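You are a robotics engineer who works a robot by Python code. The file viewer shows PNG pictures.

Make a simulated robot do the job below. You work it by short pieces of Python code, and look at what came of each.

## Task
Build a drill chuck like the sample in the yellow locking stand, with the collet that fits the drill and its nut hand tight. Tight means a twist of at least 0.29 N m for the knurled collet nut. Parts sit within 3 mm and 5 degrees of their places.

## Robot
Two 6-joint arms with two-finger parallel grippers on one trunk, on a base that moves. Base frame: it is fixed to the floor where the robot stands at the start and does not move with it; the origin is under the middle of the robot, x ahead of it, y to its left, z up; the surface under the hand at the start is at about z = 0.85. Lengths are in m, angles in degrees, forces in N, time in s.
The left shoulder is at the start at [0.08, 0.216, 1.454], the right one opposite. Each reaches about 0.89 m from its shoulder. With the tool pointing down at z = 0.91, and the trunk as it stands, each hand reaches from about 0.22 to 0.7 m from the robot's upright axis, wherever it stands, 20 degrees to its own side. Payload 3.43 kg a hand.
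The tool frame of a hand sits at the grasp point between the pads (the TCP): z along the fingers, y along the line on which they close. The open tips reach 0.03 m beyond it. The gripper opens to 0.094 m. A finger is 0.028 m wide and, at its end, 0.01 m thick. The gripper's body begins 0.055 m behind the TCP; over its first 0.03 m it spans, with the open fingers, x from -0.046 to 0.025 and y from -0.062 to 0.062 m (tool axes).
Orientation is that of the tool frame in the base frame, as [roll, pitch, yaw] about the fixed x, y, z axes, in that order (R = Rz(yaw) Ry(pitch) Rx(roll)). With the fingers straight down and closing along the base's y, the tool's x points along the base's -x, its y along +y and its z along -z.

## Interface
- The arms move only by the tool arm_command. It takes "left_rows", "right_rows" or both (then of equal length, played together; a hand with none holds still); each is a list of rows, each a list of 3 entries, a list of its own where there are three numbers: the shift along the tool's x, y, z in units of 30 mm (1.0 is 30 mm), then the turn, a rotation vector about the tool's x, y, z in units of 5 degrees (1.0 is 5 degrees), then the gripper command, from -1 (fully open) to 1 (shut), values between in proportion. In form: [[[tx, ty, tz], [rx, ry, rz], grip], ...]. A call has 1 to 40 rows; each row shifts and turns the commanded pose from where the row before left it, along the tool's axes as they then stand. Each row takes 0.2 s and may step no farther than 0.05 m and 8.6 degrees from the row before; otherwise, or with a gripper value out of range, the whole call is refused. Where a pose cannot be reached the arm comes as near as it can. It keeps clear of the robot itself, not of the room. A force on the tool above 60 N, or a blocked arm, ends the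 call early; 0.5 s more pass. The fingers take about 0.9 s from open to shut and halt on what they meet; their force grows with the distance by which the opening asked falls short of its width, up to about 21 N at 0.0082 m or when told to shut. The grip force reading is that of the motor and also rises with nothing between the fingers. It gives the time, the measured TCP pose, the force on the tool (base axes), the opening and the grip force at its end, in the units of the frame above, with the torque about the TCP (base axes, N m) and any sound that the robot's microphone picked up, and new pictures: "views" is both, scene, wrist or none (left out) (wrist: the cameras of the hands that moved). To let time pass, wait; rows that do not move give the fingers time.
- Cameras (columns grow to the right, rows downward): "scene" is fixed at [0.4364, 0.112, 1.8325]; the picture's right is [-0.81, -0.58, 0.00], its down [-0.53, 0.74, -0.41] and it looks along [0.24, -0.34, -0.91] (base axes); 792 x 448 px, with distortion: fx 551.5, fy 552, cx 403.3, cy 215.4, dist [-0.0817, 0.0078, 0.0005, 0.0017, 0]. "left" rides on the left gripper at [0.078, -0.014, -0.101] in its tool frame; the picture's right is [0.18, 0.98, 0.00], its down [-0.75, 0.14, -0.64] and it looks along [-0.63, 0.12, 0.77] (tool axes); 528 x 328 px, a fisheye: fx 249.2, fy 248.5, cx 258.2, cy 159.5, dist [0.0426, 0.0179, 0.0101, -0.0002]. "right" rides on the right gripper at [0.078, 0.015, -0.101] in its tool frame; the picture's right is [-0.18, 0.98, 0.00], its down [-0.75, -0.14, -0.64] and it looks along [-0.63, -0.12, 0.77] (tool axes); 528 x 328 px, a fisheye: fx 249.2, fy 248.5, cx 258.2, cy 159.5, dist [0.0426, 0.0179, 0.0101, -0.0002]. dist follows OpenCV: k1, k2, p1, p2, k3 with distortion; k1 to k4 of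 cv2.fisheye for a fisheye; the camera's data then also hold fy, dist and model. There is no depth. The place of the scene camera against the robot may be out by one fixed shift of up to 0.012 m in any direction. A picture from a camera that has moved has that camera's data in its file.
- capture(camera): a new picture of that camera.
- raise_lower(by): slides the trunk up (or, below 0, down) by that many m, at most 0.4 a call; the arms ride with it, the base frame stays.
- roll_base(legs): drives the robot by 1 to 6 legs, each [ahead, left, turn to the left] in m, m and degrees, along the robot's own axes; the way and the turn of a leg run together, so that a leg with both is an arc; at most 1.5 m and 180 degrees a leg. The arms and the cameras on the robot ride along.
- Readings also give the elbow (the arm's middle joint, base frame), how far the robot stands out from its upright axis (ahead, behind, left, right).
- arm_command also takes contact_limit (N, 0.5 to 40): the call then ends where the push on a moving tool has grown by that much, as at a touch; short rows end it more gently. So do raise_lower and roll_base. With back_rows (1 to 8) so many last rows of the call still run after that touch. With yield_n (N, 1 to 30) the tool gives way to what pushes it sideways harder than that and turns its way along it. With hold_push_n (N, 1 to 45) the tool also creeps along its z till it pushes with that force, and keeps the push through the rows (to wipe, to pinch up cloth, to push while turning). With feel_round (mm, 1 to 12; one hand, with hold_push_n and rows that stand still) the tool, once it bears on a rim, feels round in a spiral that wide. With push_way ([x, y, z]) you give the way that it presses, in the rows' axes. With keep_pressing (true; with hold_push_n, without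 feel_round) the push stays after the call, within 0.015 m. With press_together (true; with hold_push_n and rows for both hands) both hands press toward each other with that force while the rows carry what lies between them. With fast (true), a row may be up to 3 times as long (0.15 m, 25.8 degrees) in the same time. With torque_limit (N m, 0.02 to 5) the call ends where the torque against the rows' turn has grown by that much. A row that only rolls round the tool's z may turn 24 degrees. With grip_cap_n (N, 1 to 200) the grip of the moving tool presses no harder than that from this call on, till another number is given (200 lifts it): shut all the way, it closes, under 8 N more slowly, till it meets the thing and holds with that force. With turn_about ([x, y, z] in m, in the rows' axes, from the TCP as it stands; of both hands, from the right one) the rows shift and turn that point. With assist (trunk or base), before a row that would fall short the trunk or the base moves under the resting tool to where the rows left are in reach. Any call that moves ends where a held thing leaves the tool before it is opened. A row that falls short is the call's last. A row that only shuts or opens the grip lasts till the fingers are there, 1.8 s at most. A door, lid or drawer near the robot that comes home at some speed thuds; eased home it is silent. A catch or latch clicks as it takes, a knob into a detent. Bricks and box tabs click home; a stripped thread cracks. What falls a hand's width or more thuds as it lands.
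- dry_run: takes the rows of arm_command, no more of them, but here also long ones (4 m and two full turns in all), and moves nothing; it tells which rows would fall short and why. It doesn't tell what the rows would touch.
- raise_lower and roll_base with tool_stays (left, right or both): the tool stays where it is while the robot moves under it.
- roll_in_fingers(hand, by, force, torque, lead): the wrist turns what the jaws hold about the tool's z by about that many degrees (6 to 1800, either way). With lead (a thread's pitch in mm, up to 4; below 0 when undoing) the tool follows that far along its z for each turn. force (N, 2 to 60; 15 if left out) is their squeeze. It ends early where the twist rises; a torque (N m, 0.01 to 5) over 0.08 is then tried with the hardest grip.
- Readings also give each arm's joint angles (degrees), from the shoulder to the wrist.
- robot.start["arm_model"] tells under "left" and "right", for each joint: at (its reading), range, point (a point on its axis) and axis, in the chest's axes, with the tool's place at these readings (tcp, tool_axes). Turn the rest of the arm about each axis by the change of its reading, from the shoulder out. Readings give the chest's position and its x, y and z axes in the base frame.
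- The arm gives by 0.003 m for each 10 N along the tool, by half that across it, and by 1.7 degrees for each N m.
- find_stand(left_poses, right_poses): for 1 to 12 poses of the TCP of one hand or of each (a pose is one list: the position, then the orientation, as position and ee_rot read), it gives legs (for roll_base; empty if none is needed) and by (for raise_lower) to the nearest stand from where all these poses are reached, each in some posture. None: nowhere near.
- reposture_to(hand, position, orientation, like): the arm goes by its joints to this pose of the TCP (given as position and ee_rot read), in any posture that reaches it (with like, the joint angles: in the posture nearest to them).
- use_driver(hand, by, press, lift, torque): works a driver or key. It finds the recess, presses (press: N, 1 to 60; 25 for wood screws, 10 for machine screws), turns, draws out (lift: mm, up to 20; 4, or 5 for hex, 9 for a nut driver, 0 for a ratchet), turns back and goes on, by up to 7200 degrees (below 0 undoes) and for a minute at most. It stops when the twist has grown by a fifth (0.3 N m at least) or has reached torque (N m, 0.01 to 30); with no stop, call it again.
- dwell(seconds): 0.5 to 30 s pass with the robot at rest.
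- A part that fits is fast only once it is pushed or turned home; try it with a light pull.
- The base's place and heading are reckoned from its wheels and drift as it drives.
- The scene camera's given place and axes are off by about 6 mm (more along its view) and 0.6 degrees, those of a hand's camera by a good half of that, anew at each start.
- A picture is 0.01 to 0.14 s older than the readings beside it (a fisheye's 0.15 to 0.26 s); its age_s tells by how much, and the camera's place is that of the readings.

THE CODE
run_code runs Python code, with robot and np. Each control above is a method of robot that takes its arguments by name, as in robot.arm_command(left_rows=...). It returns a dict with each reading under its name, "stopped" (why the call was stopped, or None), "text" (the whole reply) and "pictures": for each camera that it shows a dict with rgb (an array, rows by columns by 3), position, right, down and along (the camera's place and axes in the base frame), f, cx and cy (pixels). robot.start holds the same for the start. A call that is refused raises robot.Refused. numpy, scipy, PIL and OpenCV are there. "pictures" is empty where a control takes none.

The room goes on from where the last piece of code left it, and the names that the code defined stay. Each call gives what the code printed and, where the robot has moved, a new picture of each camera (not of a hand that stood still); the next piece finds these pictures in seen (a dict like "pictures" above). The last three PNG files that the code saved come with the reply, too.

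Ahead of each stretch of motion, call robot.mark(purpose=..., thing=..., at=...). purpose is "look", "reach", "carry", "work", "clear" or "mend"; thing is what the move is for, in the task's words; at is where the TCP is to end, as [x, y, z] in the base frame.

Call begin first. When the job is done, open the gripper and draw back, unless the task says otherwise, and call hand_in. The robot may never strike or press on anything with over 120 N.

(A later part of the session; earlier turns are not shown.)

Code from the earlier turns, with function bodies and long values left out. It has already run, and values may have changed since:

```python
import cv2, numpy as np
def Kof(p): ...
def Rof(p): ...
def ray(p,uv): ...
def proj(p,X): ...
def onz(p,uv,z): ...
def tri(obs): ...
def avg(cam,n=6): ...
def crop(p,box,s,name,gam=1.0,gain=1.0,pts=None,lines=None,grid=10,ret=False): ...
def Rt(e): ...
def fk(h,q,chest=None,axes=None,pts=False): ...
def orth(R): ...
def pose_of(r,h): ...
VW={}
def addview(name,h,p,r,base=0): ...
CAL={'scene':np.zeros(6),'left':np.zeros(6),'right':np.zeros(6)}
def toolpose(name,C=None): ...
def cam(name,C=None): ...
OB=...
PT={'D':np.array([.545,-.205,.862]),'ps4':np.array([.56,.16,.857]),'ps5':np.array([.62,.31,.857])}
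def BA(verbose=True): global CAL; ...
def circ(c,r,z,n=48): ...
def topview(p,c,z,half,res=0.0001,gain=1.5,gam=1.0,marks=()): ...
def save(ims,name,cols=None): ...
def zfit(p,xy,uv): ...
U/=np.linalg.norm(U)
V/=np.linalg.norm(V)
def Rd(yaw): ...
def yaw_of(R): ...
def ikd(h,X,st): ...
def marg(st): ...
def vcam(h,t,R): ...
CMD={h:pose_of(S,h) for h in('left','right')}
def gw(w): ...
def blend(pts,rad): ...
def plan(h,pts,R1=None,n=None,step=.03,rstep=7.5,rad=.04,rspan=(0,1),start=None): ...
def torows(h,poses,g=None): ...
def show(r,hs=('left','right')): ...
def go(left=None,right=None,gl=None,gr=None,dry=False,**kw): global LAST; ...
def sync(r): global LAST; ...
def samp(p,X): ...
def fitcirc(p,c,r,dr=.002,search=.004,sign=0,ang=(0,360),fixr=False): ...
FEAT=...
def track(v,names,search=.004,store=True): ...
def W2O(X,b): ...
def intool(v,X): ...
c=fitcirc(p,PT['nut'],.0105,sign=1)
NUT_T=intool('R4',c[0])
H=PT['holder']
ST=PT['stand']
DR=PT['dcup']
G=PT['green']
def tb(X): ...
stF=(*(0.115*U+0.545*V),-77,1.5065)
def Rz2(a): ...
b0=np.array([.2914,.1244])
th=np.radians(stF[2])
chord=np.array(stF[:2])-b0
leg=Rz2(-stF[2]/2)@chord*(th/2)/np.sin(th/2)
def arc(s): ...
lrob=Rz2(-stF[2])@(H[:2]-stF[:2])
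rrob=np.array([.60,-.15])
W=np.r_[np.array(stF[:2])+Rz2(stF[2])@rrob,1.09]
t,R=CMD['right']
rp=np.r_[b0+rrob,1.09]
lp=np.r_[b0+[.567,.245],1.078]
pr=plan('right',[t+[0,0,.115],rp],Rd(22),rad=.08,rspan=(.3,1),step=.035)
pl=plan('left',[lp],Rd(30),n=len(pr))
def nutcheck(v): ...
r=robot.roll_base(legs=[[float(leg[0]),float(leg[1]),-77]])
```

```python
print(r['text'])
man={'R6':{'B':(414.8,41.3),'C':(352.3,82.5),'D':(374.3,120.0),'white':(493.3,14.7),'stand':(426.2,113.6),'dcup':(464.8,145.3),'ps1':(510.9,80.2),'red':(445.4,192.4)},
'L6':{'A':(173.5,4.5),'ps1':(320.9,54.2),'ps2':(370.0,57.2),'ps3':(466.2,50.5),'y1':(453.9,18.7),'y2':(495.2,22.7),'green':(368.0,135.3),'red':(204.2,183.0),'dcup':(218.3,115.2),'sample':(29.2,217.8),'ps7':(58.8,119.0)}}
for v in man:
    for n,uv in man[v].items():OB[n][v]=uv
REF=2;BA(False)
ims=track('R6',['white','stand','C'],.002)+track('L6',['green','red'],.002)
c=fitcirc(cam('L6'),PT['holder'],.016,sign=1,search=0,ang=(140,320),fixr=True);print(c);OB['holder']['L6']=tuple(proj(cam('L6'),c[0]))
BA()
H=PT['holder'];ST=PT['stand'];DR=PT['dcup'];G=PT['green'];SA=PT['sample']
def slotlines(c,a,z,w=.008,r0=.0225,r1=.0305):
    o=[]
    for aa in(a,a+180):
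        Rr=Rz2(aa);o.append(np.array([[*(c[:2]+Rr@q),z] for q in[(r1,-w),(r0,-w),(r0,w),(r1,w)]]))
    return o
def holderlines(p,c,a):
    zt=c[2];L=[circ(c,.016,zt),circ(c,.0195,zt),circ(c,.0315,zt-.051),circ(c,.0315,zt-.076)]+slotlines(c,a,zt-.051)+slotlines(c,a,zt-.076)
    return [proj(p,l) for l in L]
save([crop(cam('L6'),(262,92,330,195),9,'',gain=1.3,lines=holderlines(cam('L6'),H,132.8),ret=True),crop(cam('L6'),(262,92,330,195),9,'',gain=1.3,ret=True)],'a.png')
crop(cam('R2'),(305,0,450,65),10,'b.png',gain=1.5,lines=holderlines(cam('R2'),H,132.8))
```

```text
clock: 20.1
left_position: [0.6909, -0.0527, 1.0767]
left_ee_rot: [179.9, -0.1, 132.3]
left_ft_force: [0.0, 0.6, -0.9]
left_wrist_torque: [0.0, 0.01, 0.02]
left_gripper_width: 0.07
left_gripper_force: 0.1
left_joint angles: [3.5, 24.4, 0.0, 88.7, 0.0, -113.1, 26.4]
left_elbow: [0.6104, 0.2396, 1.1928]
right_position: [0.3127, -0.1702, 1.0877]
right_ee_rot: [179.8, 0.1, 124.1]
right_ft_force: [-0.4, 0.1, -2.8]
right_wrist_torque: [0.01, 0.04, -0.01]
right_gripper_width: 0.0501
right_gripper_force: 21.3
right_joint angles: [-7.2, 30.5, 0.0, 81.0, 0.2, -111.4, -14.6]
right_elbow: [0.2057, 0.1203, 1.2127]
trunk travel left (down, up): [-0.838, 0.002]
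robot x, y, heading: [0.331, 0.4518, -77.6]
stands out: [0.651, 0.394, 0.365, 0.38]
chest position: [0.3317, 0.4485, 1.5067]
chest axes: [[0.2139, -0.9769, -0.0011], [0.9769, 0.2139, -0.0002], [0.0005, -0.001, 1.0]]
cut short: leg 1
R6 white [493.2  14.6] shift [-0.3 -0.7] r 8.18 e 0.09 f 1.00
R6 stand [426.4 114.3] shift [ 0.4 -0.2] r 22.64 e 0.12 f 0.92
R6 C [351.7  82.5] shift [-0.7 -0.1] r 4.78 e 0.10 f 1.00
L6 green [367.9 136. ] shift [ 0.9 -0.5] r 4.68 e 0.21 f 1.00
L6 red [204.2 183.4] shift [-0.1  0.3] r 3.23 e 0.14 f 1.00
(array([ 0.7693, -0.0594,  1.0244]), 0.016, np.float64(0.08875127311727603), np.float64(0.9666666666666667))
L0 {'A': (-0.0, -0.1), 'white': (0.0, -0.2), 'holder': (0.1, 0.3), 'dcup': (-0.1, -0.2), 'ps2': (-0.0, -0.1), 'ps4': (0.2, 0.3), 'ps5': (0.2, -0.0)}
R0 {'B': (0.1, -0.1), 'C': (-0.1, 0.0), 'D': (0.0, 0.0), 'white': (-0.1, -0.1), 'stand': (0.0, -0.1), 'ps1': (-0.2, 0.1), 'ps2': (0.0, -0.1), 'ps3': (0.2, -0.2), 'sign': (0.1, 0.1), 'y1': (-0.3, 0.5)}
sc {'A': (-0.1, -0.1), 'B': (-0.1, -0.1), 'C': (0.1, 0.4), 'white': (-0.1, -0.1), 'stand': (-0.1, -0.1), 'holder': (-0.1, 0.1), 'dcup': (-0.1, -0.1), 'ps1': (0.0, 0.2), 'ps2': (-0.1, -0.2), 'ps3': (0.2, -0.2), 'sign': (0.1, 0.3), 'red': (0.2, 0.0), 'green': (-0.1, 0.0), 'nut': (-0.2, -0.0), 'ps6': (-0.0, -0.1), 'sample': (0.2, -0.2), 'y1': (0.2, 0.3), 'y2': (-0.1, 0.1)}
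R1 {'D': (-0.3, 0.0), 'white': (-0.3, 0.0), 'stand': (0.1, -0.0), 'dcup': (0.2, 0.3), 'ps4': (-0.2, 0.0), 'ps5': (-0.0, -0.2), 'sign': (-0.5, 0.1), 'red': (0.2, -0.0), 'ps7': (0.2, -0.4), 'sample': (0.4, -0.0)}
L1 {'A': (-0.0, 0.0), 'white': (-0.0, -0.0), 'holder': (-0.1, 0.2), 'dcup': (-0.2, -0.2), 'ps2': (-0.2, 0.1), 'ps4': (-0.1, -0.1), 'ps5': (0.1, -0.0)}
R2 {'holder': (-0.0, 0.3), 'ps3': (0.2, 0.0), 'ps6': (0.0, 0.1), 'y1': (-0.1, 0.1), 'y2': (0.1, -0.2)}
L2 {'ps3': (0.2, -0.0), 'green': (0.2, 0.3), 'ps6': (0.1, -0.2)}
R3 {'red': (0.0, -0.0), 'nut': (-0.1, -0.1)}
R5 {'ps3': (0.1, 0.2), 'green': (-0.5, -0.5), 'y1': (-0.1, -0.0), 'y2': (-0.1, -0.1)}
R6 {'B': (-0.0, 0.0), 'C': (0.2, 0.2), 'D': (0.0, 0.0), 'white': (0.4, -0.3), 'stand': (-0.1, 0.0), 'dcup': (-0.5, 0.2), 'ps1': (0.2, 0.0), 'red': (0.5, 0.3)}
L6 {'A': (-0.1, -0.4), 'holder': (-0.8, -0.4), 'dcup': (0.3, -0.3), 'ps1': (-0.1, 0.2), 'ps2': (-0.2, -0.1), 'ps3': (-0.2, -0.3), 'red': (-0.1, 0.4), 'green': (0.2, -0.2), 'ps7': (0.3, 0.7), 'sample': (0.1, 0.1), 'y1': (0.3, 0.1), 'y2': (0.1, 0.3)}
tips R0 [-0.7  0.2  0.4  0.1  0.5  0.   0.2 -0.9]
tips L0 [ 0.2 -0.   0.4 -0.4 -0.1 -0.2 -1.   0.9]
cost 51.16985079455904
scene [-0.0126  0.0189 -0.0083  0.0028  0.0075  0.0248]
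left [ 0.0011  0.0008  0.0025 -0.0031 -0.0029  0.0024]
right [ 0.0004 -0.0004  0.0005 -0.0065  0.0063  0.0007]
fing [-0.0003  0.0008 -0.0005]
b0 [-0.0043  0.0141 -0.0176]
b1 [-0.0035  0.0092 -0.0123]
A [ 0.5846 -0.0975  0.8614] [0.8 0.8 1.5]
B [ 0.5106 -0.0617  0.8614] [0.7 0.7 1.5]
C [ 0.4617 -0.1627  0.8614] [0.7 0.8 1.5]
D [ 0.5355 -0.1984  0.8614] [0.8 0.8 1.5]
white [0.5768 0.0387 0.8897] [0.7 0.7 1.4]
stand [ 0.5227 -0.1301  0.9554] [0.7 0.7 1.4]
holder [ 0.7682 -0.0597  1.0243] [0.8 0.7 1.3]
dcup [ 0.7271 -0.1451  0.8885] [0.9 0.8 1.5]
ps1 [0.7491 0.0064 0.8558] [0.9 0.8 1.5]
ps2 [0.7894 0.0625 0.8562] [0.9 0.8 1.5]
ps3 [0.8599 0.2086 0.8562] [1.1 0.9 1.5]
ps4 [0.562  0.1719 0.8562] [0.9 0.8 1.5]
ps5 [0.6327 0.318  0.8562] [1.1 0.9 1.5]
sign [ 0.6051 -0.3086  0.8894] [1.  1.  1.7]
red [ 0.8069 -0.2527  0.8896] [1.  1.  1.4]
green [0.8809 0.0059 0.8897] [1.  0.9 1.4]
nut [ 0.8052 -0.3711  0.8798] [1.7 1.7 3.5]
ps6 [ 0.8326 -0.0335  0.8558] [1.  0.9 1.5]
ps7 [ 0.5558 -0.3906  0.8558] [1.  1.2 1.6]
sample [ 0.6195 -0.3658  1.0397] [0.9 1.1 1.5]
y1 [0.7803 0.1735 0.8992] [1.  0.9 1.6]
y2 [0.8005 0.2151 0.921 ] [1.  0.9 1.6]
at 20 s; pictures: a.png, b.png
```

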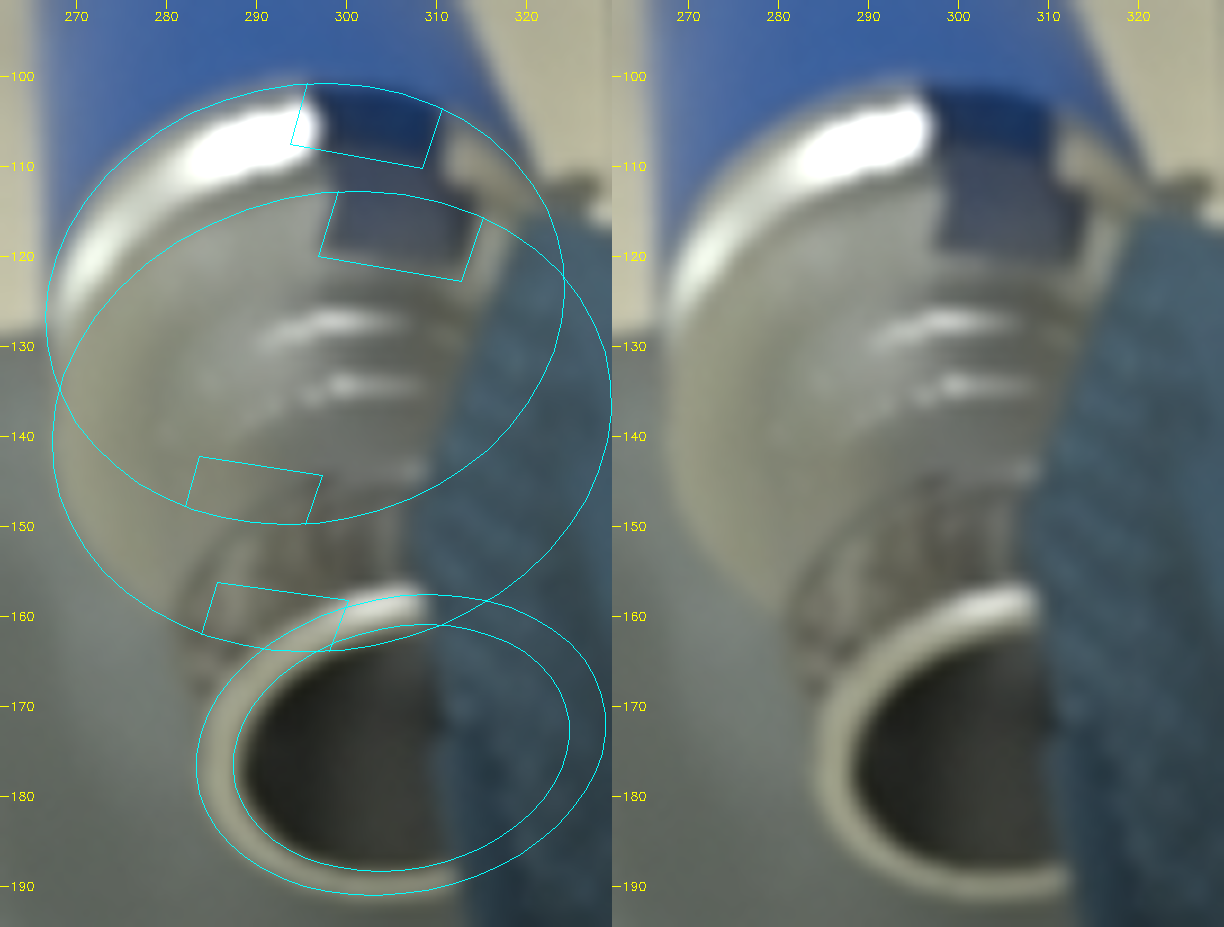

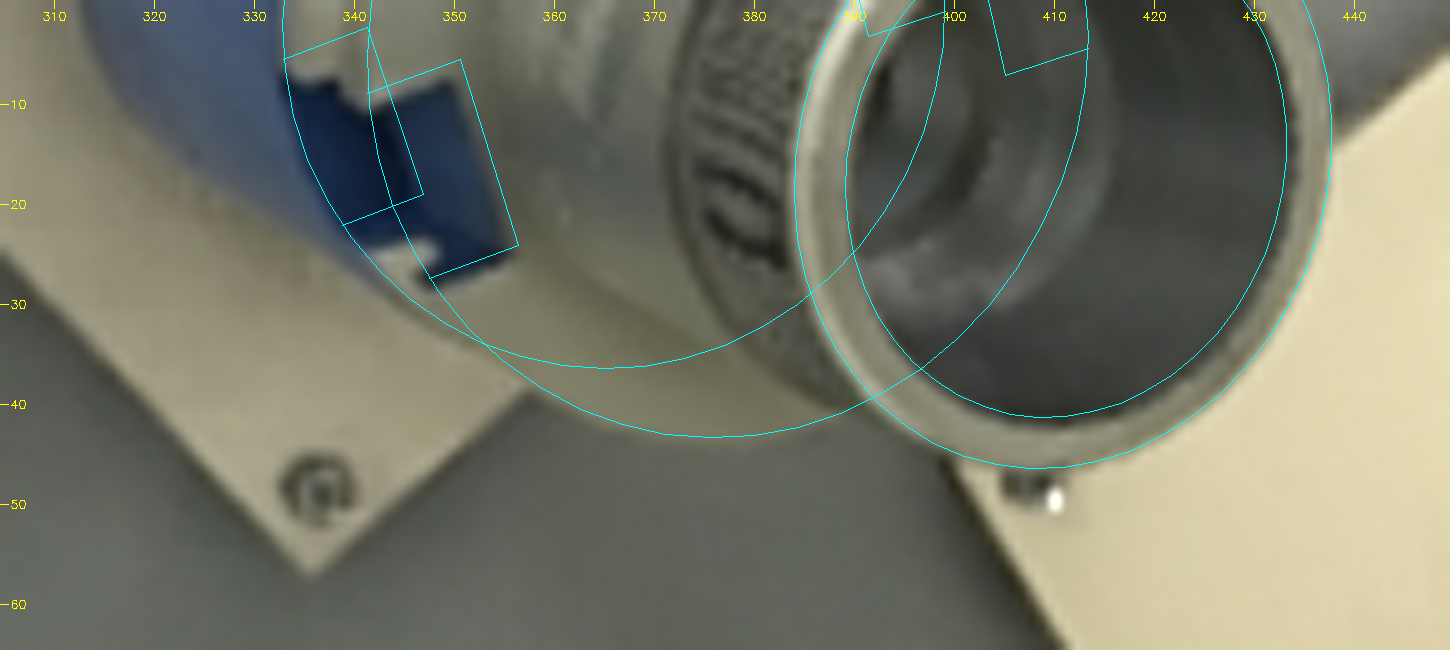

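```python
Hg=np.array([H[0]+.0005,H[1],1.012])
robot.mark(purpose='reach',thing='chuck body (tool holder)',at=Hg.tolist())
pp=plan('left',[[Hg[0],Hg[1],1.072],Hg],Rd(-45),rad=.025,step=.022)
r=go(left=pp,gl=gw(.062))
addview('L7','left',avg('left',4),r,2)
p=cam('L7');c=fitcirc(p,H-[0,0,.051],.0315,fixr=True,search=0);print(c,intool('L7',c[0]),intool('L7',H))
save([crop(p,(195,70,325,220),6,'',gain=1.3,lines=holderlines(p,H,135),ret=True),crop(p,(195,70,325,220),6,'',gain=1.3,ret=True)],'a.png')
def keylines(p,a,z):return [proj(p,l) for l in slotlines(ST,a,z,.0068,.0245,.038)]
save([crop(cam('R0'),(385,95,475,165),8,'',gain=1.4,lines=keylines(cam('R0'),64.2,ST[2])+keylines(cam('R0'),64.2,ST[2]+.012),ret=True),crop(cam('R1'),(345,35,435,105),8,'',gain=1.4,lines=keylines(cam('R1'),64.2,ST[2])+keylines(cam('R1'),64.2,ST[2]+.012),ret=True)],'b.png')
```

```text
t 22.9 stopped: None chest [0.3292, 0.4494, 1.5058] base [0.331, 0.4518, -77.5]
left pos [ 0.7677 -0.0599  1.0113] cmd [ 0.7687 -0.0597  1.012 ] yaw -45.17 z [-0.0001 -0.0032 -1.    ] F [-0.3, 0.2, -0.1] T [0.01, -0.01, 0.0] w 0.0618 gf 0.0 [11.4, 27.8, 0.0, 71.3, 0.1, -98.9, 21.1]
  > left joints allow a turn about the tool's z of: [190.0, -150.0]
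(array([ 0.7667, -0.0582,  0.9733]), 0.0315, np.float64(0.3602297682721296), np.float64(0.9)) [0.0021 0.0008 0.0379] [-0.0001  0.0006 -0.0131]
at 23 s; pictures: scene, left, a.png, b.png
```

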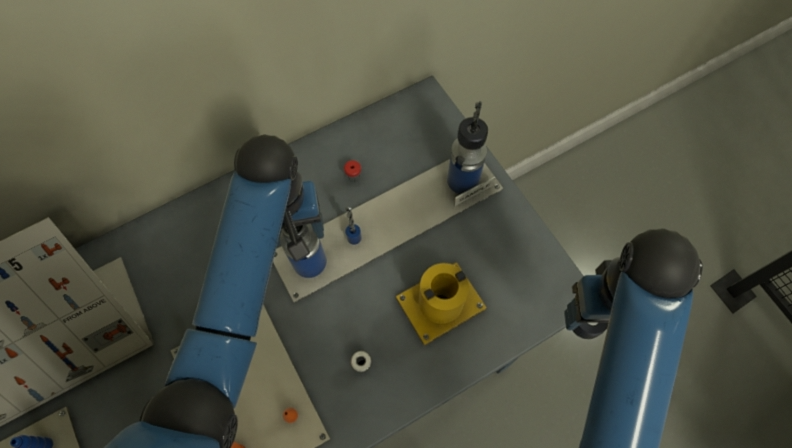

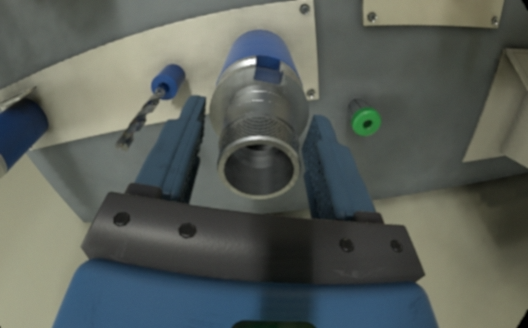

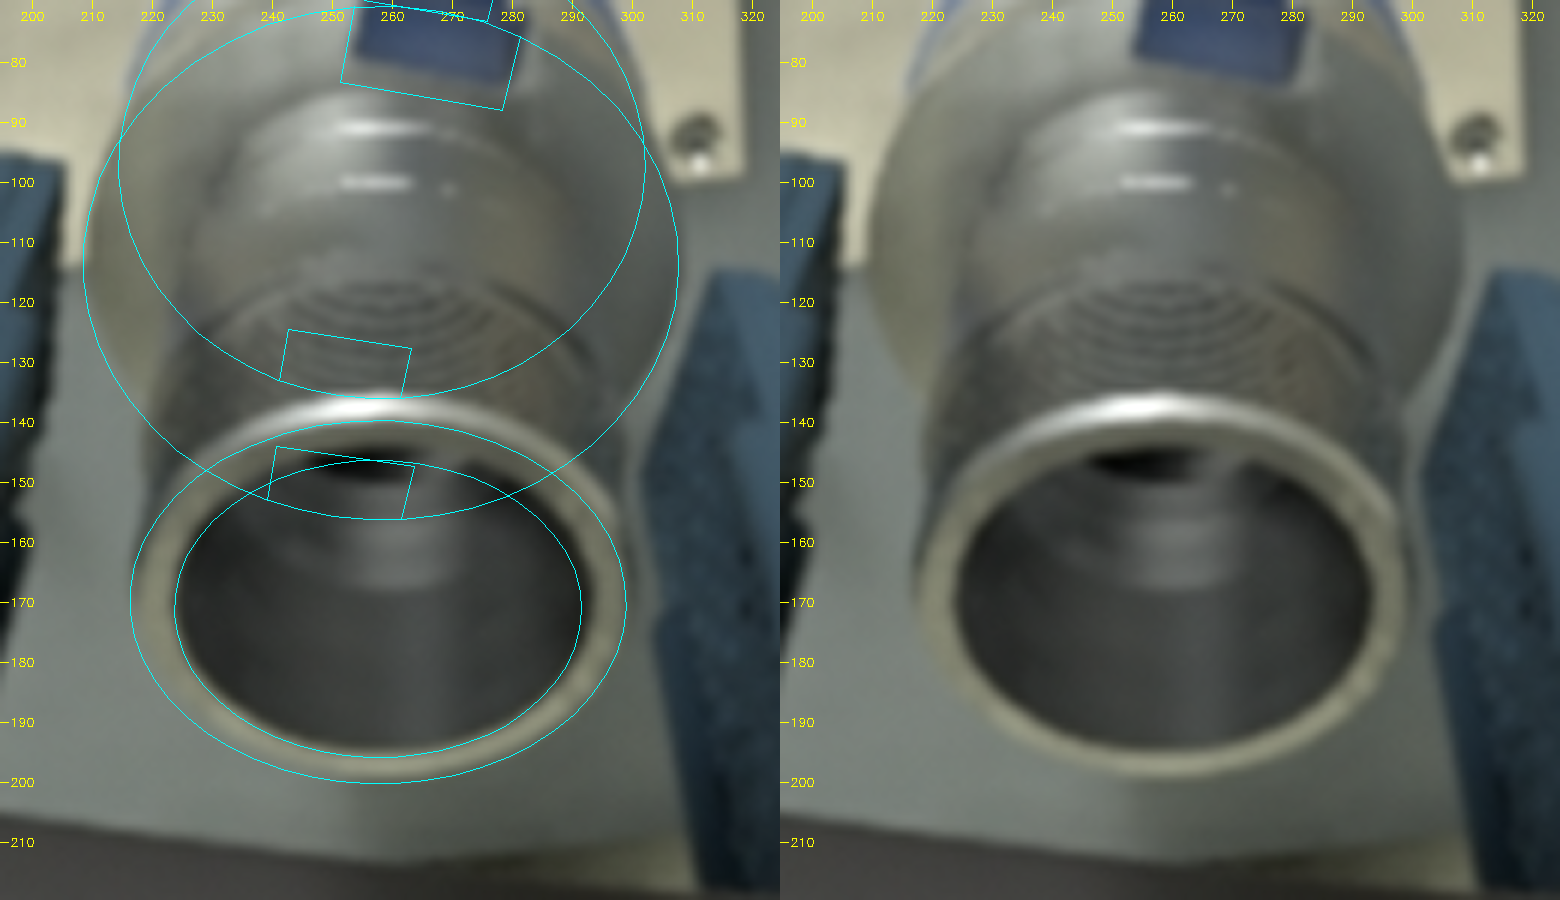

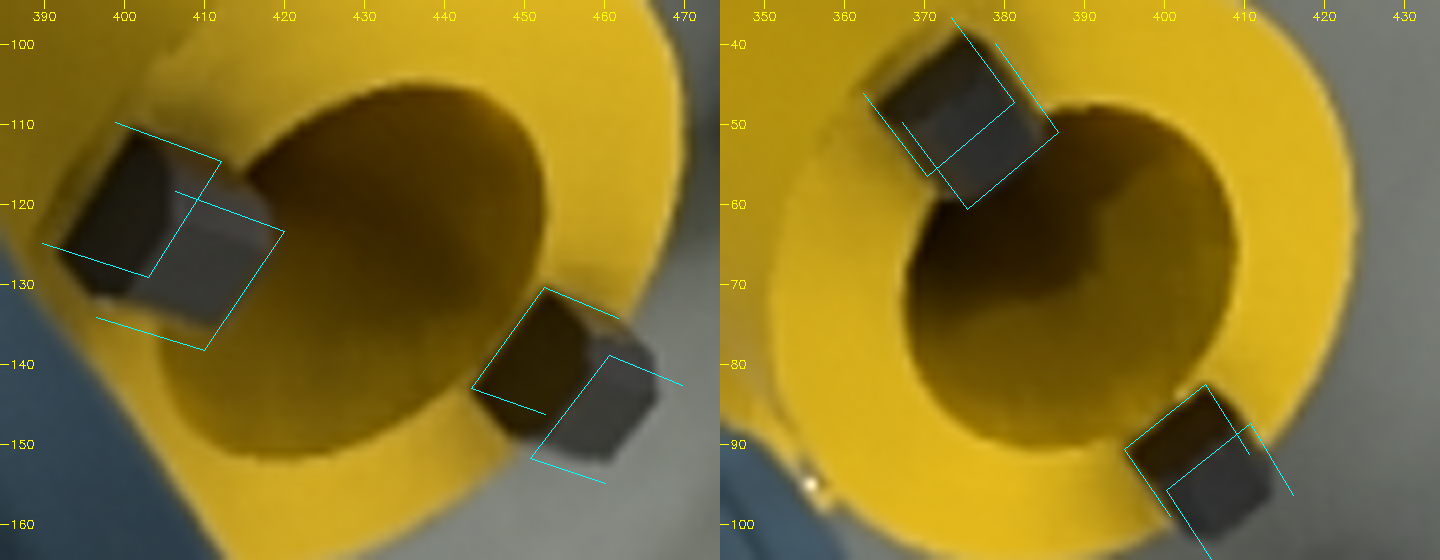

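```python
FEAT['holder']=(.0162,1)
track('L7',['holder','green','ps1','ps2'],.003);BA(False)
H=PT['holder'];ST=PT['stand'];DR=PT['dcup'];G=PT['green']
e=intool('L7',H);print(e,H,ST,CAL['left'])
t,R=CMD['left'];tg=t+R@np.array([np.clip(e[0],-.002,.002),np.clip(e[1],-.002,.002),0])
r=go(left=[(tg,R),(tg,R)],gl=[gw(.056),1])
addview('L8','left',avg('left',4),r,2)
assert 0.036<r['left_gripper_width']<.045
robot.mark(purpose='carry',thing='chuck body (tool holder)',at=[ST[0],ST[1],1.021])
pp=plan('left',[tg+[0,0,.096]],step=.018)
go(left=pp,dry=True)
r=go(left=pp,gl=1)
addview('L9','left',avg('left',4),r,2);addview('R9','right',avg('right',4),r,2)
crop(cam('R9'),(400,60,528,260),5,'a.png',gain=1.2)
crop(cam('L9'),(190,0,330,210),5,'b.png',gain=1.3)
```

```text
L7 holder [258.4 171.8] shift [-0.6  0.9] r 16.37 e 0.18 f 1.00
L7 green [366.9 123.5] shift [-1.6  0.8] r 4.81 e 0.30 f 1.00
L7 ps1 [304.2   8.4] shift [-1.6  1.1] r 5.02 e 0.09 f 1.00
L7 ps2 [370.8  16. ] shift [-2.2  0.7] r 4.50 e 0.24 f 1.00
[ 0.0011  0.0006 -0.0132] [ 0.7678 -0.0591  1.0244] [ 0.5223 -0.1298  0.9554] [ 0.0011  0.0008  0.0024 -0.0025 -0.0026  0.0024]
t 24.0 stopped: None chest [0.3295, 0.4493, 1.5059] base [0.331, 0.4518, -77.5]
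left pos [ 0.7681 -0.0584  1.0113] cmd [ 0.7683 -0.0584  1.012 ] yaw -45.16 z [ 0.0003 -0.002  -1.    ] F [2.3, -0.2, 1.7] T [-0.05, -0.05, 0.01] w 0.0419 gf 21.0 [11.5, 27.6, 0.0, 71.7, 0.0, -99.2, 21.0]
  > left joints allow a turn about the tool's z of: [190.0, -150.0]
every row is in reach
t 26.4 stopped: None chest [0.3321, 0.4475, 1.5057] base [0.331, 0.4518, -77.5]
left pos [ 0.7679 -0.058   1.1061] cmd [ 0.7683 -0.0584  1.108 ] yaw -45.11 z [-0.0012  0.0013 -1.    ] F [0.3, 1.2, -13.7] T [0.01, 0.0, 0.04] w 0.0421 gf 21.7 [11.4, 30.3, 0.0, 84.7, 0.0, -115.0, 21.1]
  > left joints allow a turn about the tool's z of: [190.0, -150.0]
at 26 s; pictures: scene, left, a.png, b.png
```

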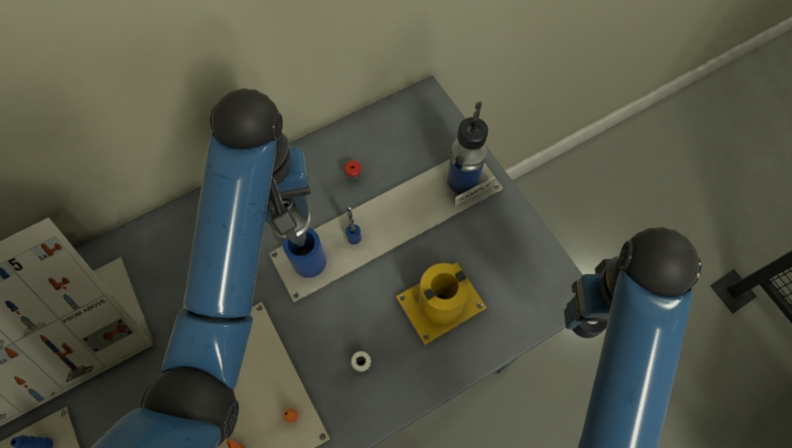

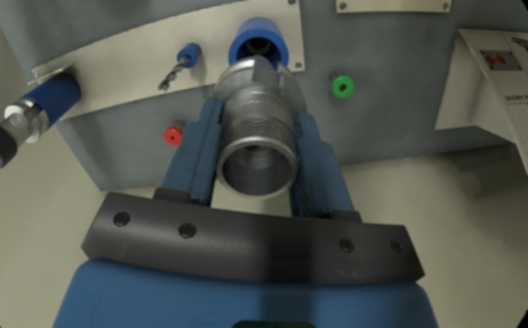

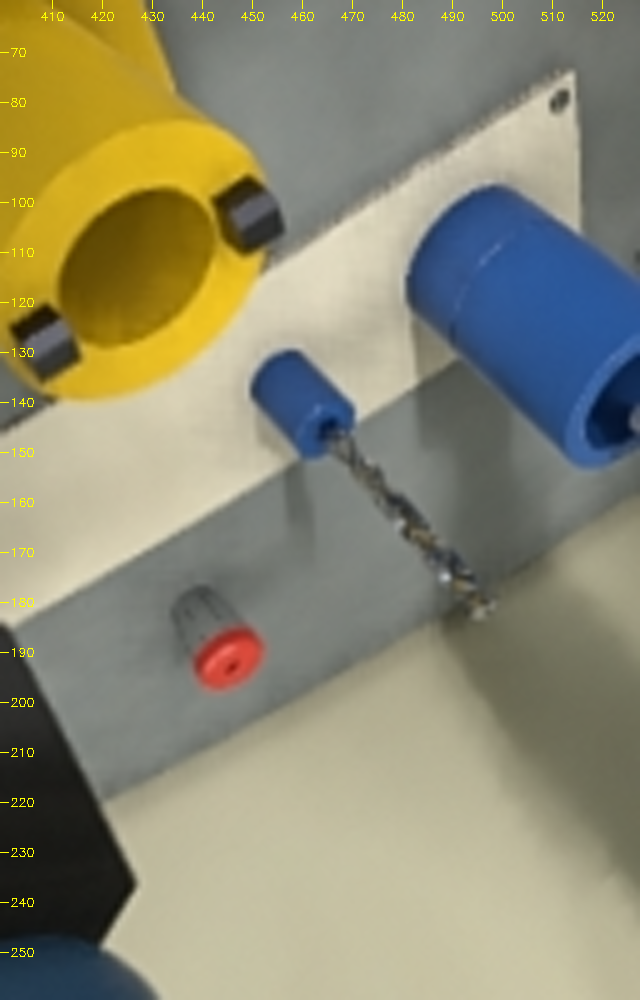

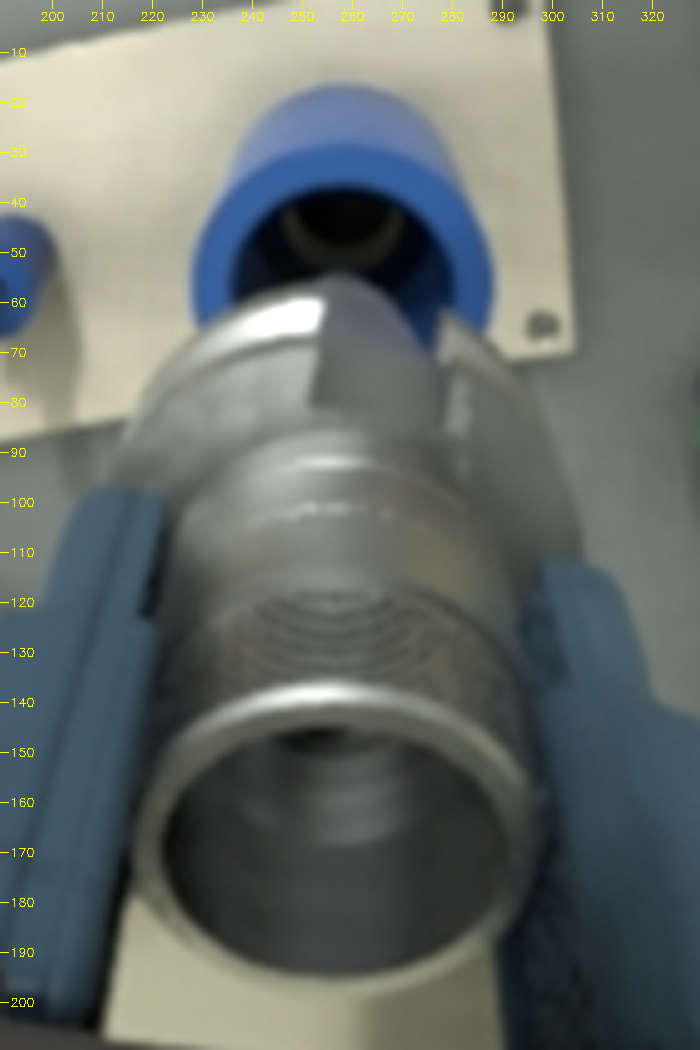

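```python
s9=cam('sc');s9['rgb']=avg('scene',6)['rgb']
t9,R9_=toolpose('L9')
def ln(p,L):return [proj(p,l) for l in L]
LL=[circ(H,.0315,.947),circ(H,.0225,.947),circ(t9,.0075,.952),circ(t9,.0127,.976)]
save([crop(s9,(278,195,332,262),14,'',gain=2,ret=True),crop(s9,(278,195,332,262),14,'',gain=2,lines=ln(s9,LL),ret=True)],'a.png')
p=cam('R9');save([crop(p,(500,120,528,160),22,'',gain=1.5,ret=True),crop(p,(500,120,528,160),22,'',gain=1.5,lines=ln(p,LL),ret=True)],'b.png')
stF=(.331,.4485,-77.6,1.5062)
for X in([*H[:2],1.107],[*ST[:2],1.12],[*ST[:2],1.13],[*ST[:2],1.135]):print(np.array(ikd('left',X,stF),float))
print(np.array(ikd('right',[*ST[:2],1.175],stF),float))
```

```text
[   0.52      0.5551   30.519    84.1744 -114.6934  -66.3028]
[   0.5481    0.5772   35.7038   77.5404 -113.2442  -93.8126]
[   0.5481    0.5742   36.2188   78.4927 -114.7115  -93.8126]
[   0.5481    0.5727   36.4906   78.946  -115.4366  -93.8126]
[   0.5954    0.6086   46.8707   66.9431 -113.8138  -49.7232]
at 26 s; pictures: a.png, b.png
```

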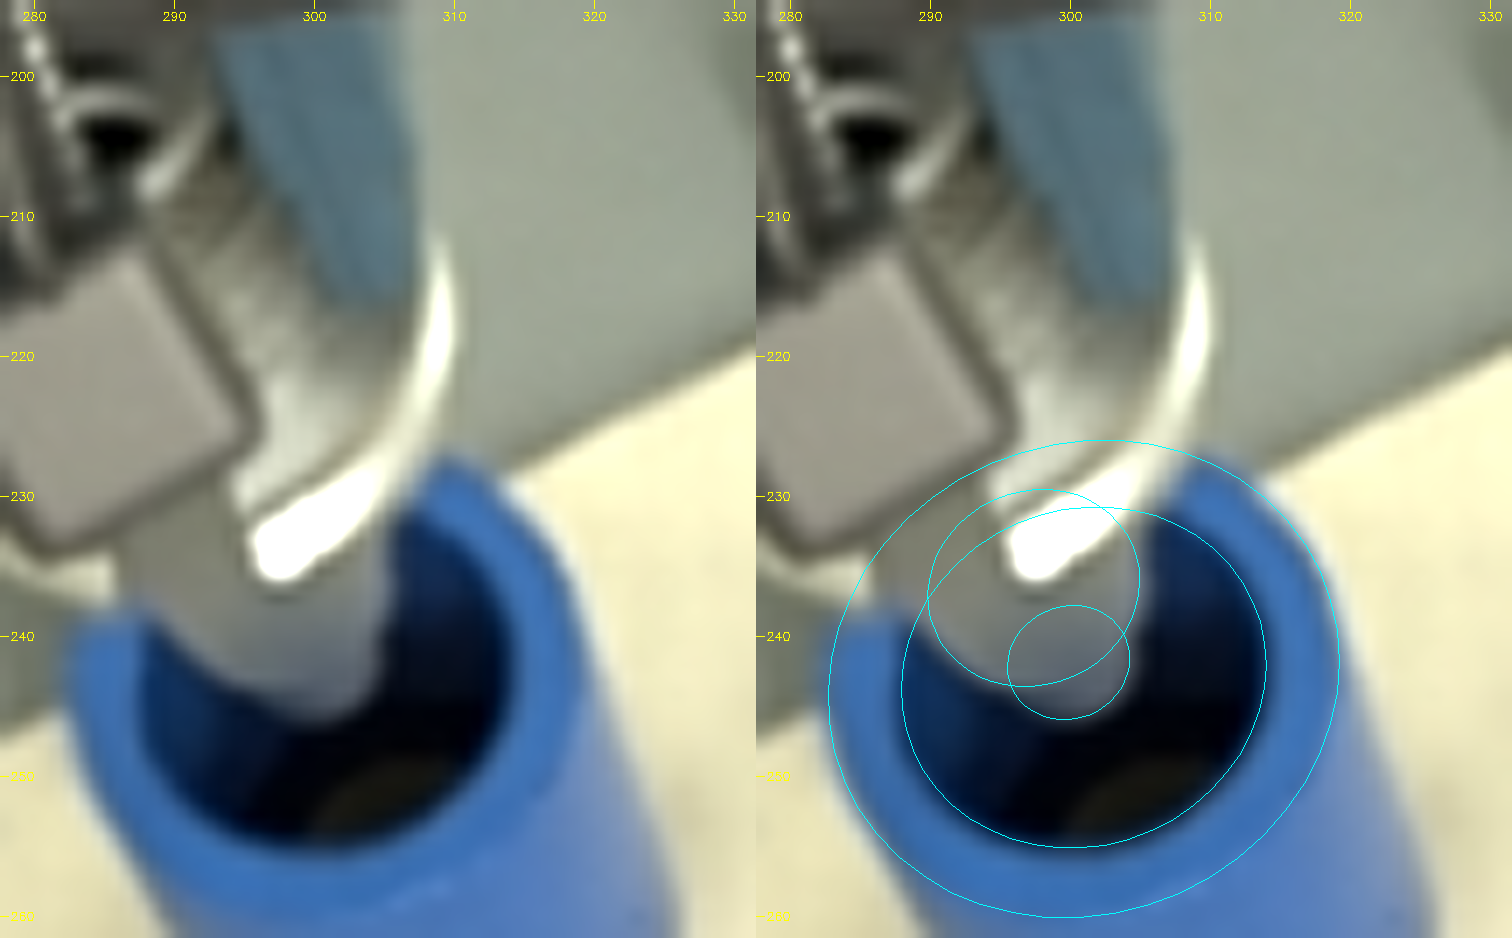

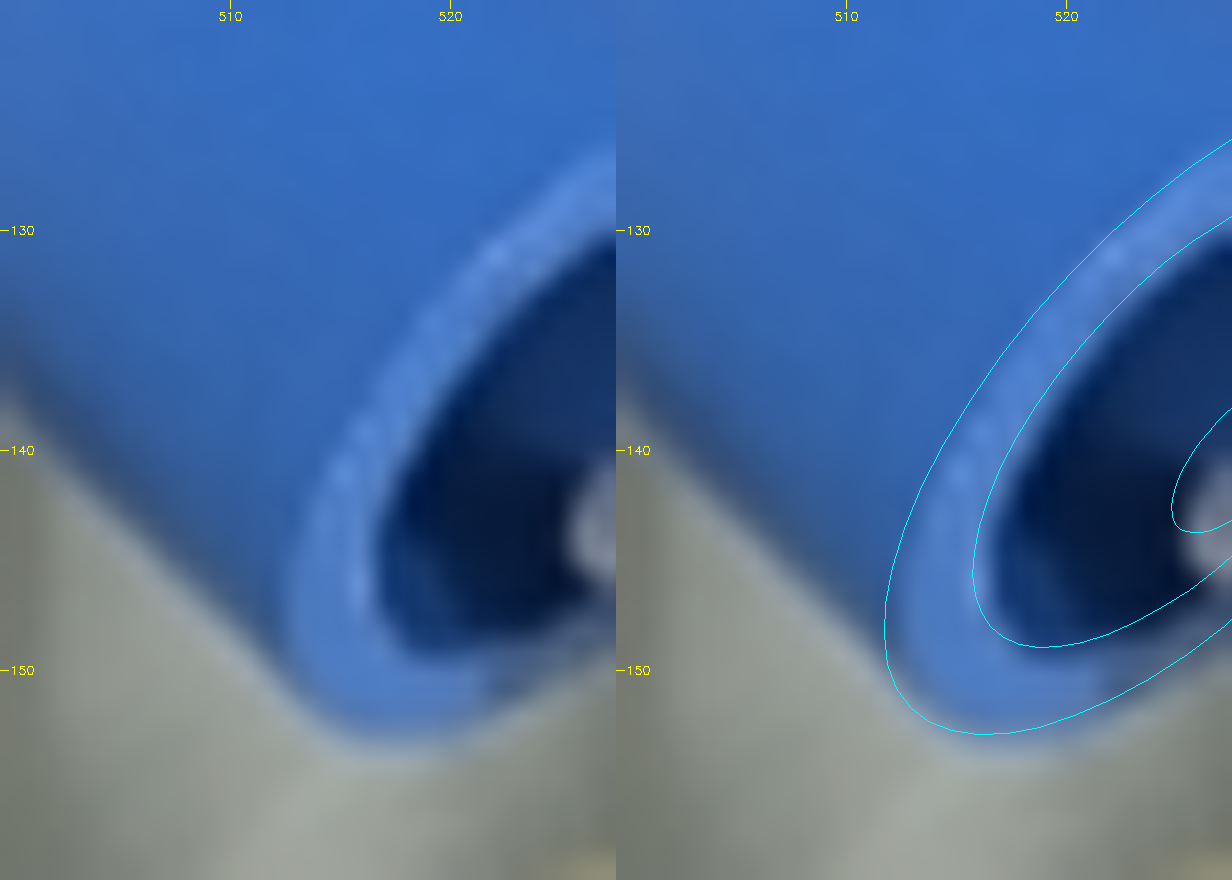

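```python
def shoulder(h,st=None):
    x,y,hd,zs=st or stF;return np.array([x,y])+Rz2(hd)@[.0796,.2157 if h=='left' else -.2157]
SH=shoulder('left')
def pol(X,sh=SH):d=np.array(X[:2])-sh;return np.hypot(*d),np.degrees(np.arctan2(d[1],d[0]))
def unpol(r_,a,z,sh=SH):return np.r_[sh+Rz2(a)@[r_,0],z]
r0,a0=pol(CMD['left'][0]);r1,a1_=pol(ST)
way=[unpol(r0+.008,a0-2,1.113),unpol(r0+.014,a0-8,1.116),unpol(r0+.02,a0-14,1.121),unpol(r1-.002,a0-21,1.126),[ST[0],ST[1],1.127],[ST[0],ST[1],1.05]]
pp=plan('left',way,Rd(-114.1),rad=[.02,.03,.03,.03,.014],step=.02,rspan=(.03,.75))
print('drill clearance',min(np.hypot(*(q[0][:2]-DR[:2])) for q in pp),len(pp))
print(np.array([q[0]-[ST[0],ST[1],0] for q in pp[-11:]]))
go(left=pp,dry=True)
```

```text
drill clearance 0.05409981906624265 21
[[0.0849 0.0061 1.1243]
 [0.0653 0.0031 1.1254]
 [0.0456 0.0013 1.1262]
 [0.0257 0.0006 1.1266]
 [0.0061 0.0001 1.1253]
 [0.     0.     1.1077]
 [0.     0.     1.0878]
 [0.     0.     1.0713]
 [0.     0.     1.0595]
 [0.     0.     1.0524]
 [0.     0.     1.05  ]]
every row is in reach
at 26 s; pictures: scene
```

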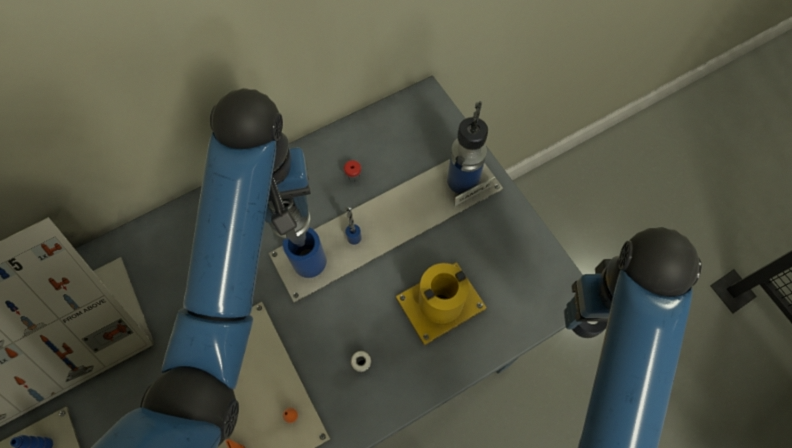

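```python
def chain(h,segs,ov=2):
    # segs: list of (points, R1, kwargs); their motions overlap by ov rows so that the path flows
    st=CMD[h];dT=[];dR=[];i0=0
    ov=np.broadcast_to(ov,(len(segs),))
    for k,(pts,R1,kw) in enumerate(segs):
        pp=plan(h,pts,R1,start=st,**kw);prev=st
        for j,q in enumerate(pp):
            while len(dT)<=i0+j:dT.append(np.zeros(3));dR.append(np.eye(3))
            dT[i0+j]=dT[i0+j]+q[0]-prev[0];dR[i0+j]=q[1]@prev[1].T@dR[i0+j];prev=q
        i0+=len(pp)-ov[k];st=pp[-1]
    t,R=CMD[h];out=[]
    for a,b in zip(dT,dR):t=t+a;R=b@R;out.append((t,R))
    out[-1]=st;return out
pp=chain('left',[(way[:-1],Rd(-114.1),dict(rad=.03,step=.024,rspan=(.03,.97))),([way[-1]],None,dict(step=.016))])
r=go(left=pp,gl=1)
addview('L10','left',avg('left',4),r,2);addview('R10','right',avg('right',4),r,2)
p=cam('L10');t,R=toolpose('L10');Hc=t+R@np.array([.0007,-.0002,-.0128])
LL=holderlines(p,Hc,64.2)+keylines(p,64.2,ST[2])+[proj(p,circ(ST,.0226,ST[2])),proj(p,circ(ST,.0405,ST[2]))]
save([crop(p,(195,15,325,205),5,'',gain=1.3,ret=True),crop(p,(195,15,325,205),5,'',gain=1.3,lines=LL,ret=True)],'a.png')
p=cam('R10');LL=holderlines(p,Hc,64.2)+keylines(p,64.2,ST[2])+[proj(p,circ(ST,.0226,ST[2])),proj(p,circ(ST,.0405,ST[2]))]
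save([crop(p,(390,75,500,195),7,'',gain=1.2,ret=True),crop(p,(390,75,500,195),7,'',gain=1.2,lines=LL,ret=True)],'b.png')
```

```text
t 31.2 stopped: None chest [0.3309, 0.4471, 1.5062] base [0.331, 0.4518, -77.5]
left pos [ 0.5224 -0.1293  1.0498] cmd [ 0.5223 -0.1298  1.05  ] yaw -113.90 z [ 0.0017  0.004  -1.    ] F [0.5, 0.5, -12.7] T [-0.03, -0.03, 0.01] w 0.0421 gf 21.3 [-16.2, 33.3, 0.0, 69.2, -0.1, -102.6, -20.1]
  > left joints allow a turn about the tool's z of: [150.0, -190.0]
at 31 s; pictures: scene, left, a.png, b.png
```

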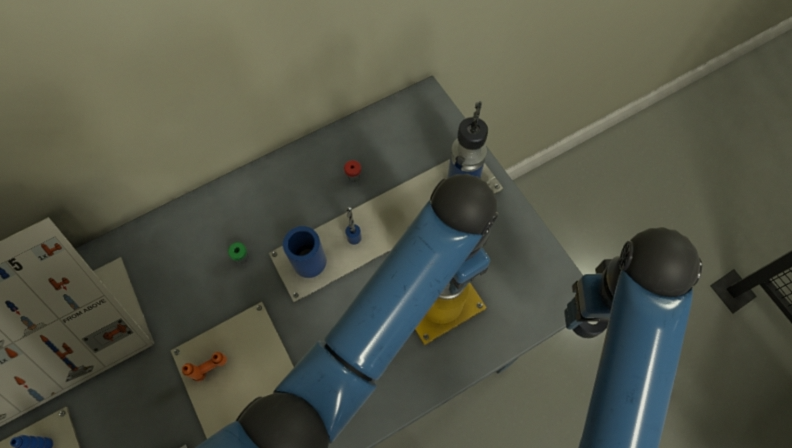

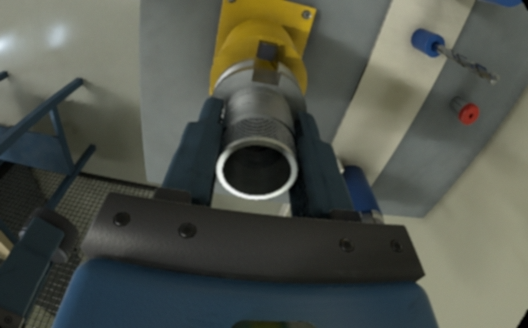

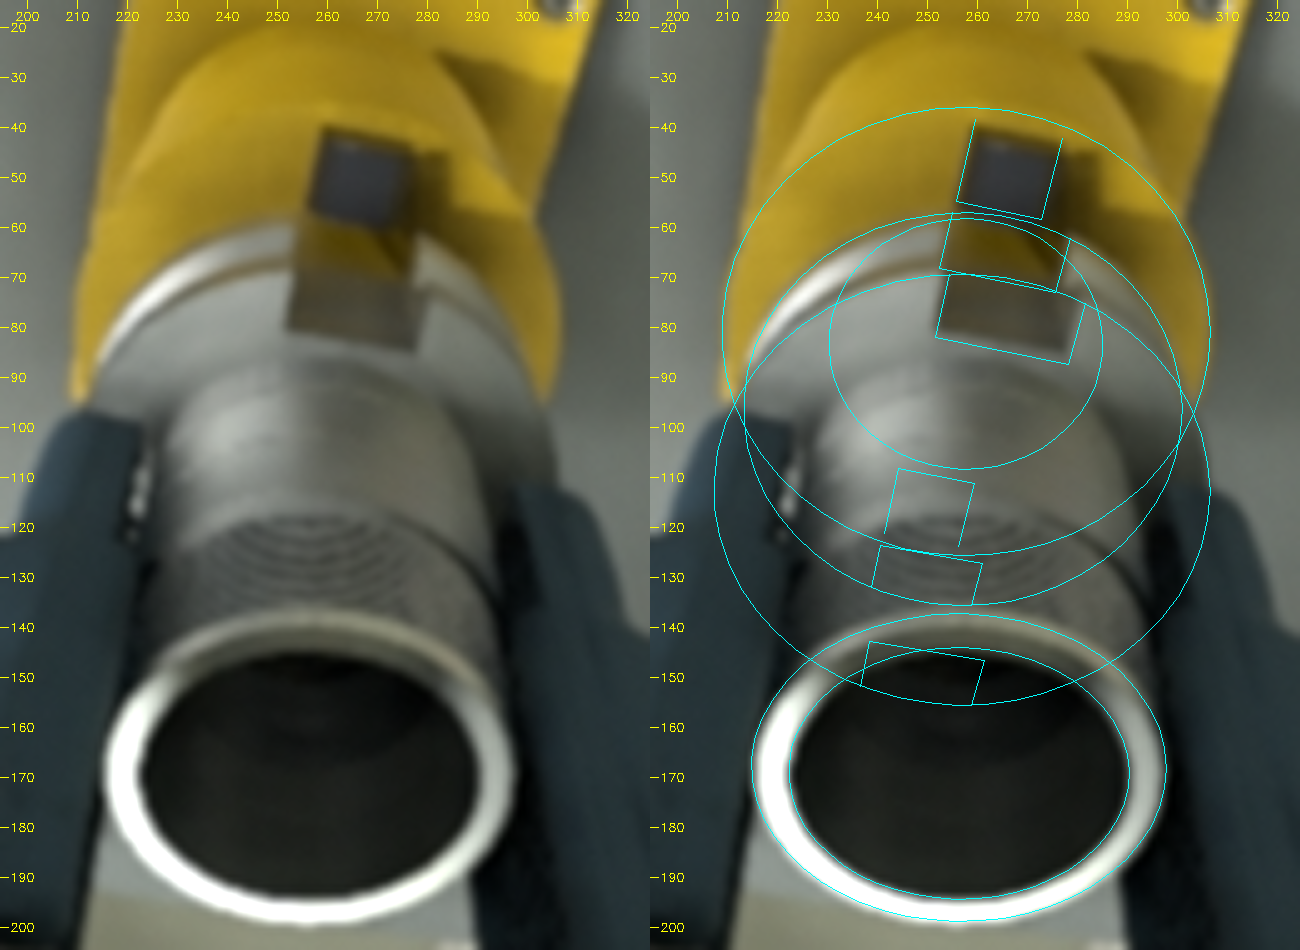

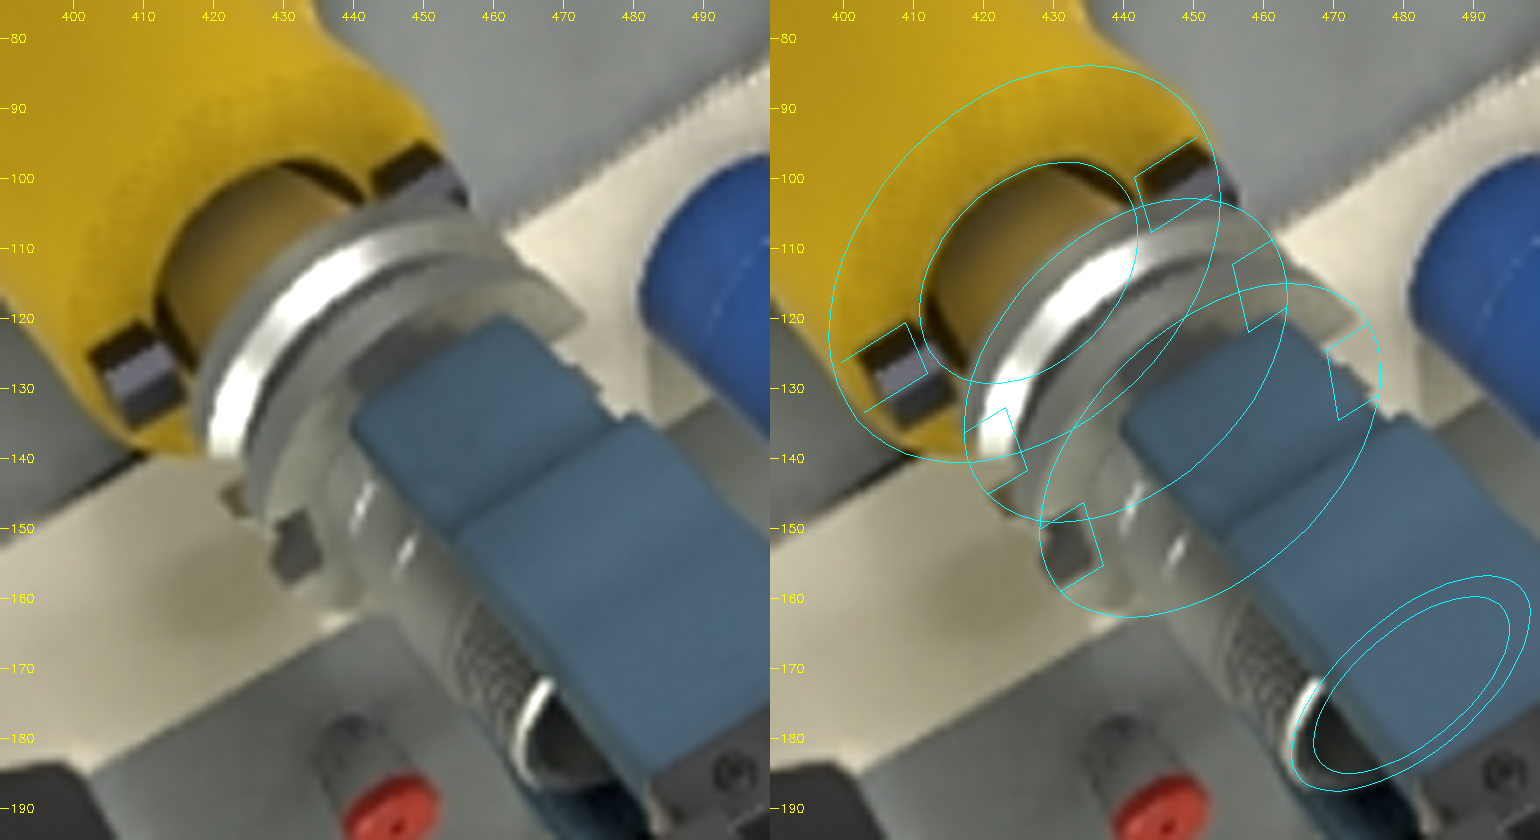

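```python
t,R=CMD['left']
pp=[(np.array([t[0]-.0002,t[1]-.0005,z]),R) for z in(1.045,1.04,1.035,1.03,1.026,1.023,1.021,1.019,1.0175,1.016,1.0145,1.013)]
r=go(left=pp,gl=1,contact_limit=11)
addview('L11','left',avg('left',4),r,2);addview('R11','right',avg('right',4),r,2)
save([crop(cam('L11'),(180,15,335,205),5,'',gain=1.3,ret=True),crop(cam('R11'),(390,75,500,195),7,'',gain=1.2,ret=True)],'a.png')
```

```text
t 34.3 stopped: stopped in row 12 (left hand): the force on the tool changed by as much as was asked; the commanded pose now lies on the row's line, as far along as the tool got chest [0.3313, 0.448, 1.5067] base [0.331, 0.4517, -77.5]
left pos [ 0.5222 -0.1297  1.0196] cmd [ 0.5222 -0.1297  1.0196] yaw -113.91 z [ 0.0021  0.0026 -1.    ] F [0.9, -1.3, -12.0] T [-0.14, -0.03, 0.0] w 0.0421 gf 21.1 [-16.2, 33.0, 0.0, 64.1, -0.1, -97.2, -20.1]
  > left joints allow a turn about the tool's z of: [150.0, -190.0]
  > stopped in row 12 (left hand): the force on the tool changed by as much as was asked; the commanded pose now lies on the row's line, as far along as the tool got
at 34 s; pictures: scene, left, a.png
```

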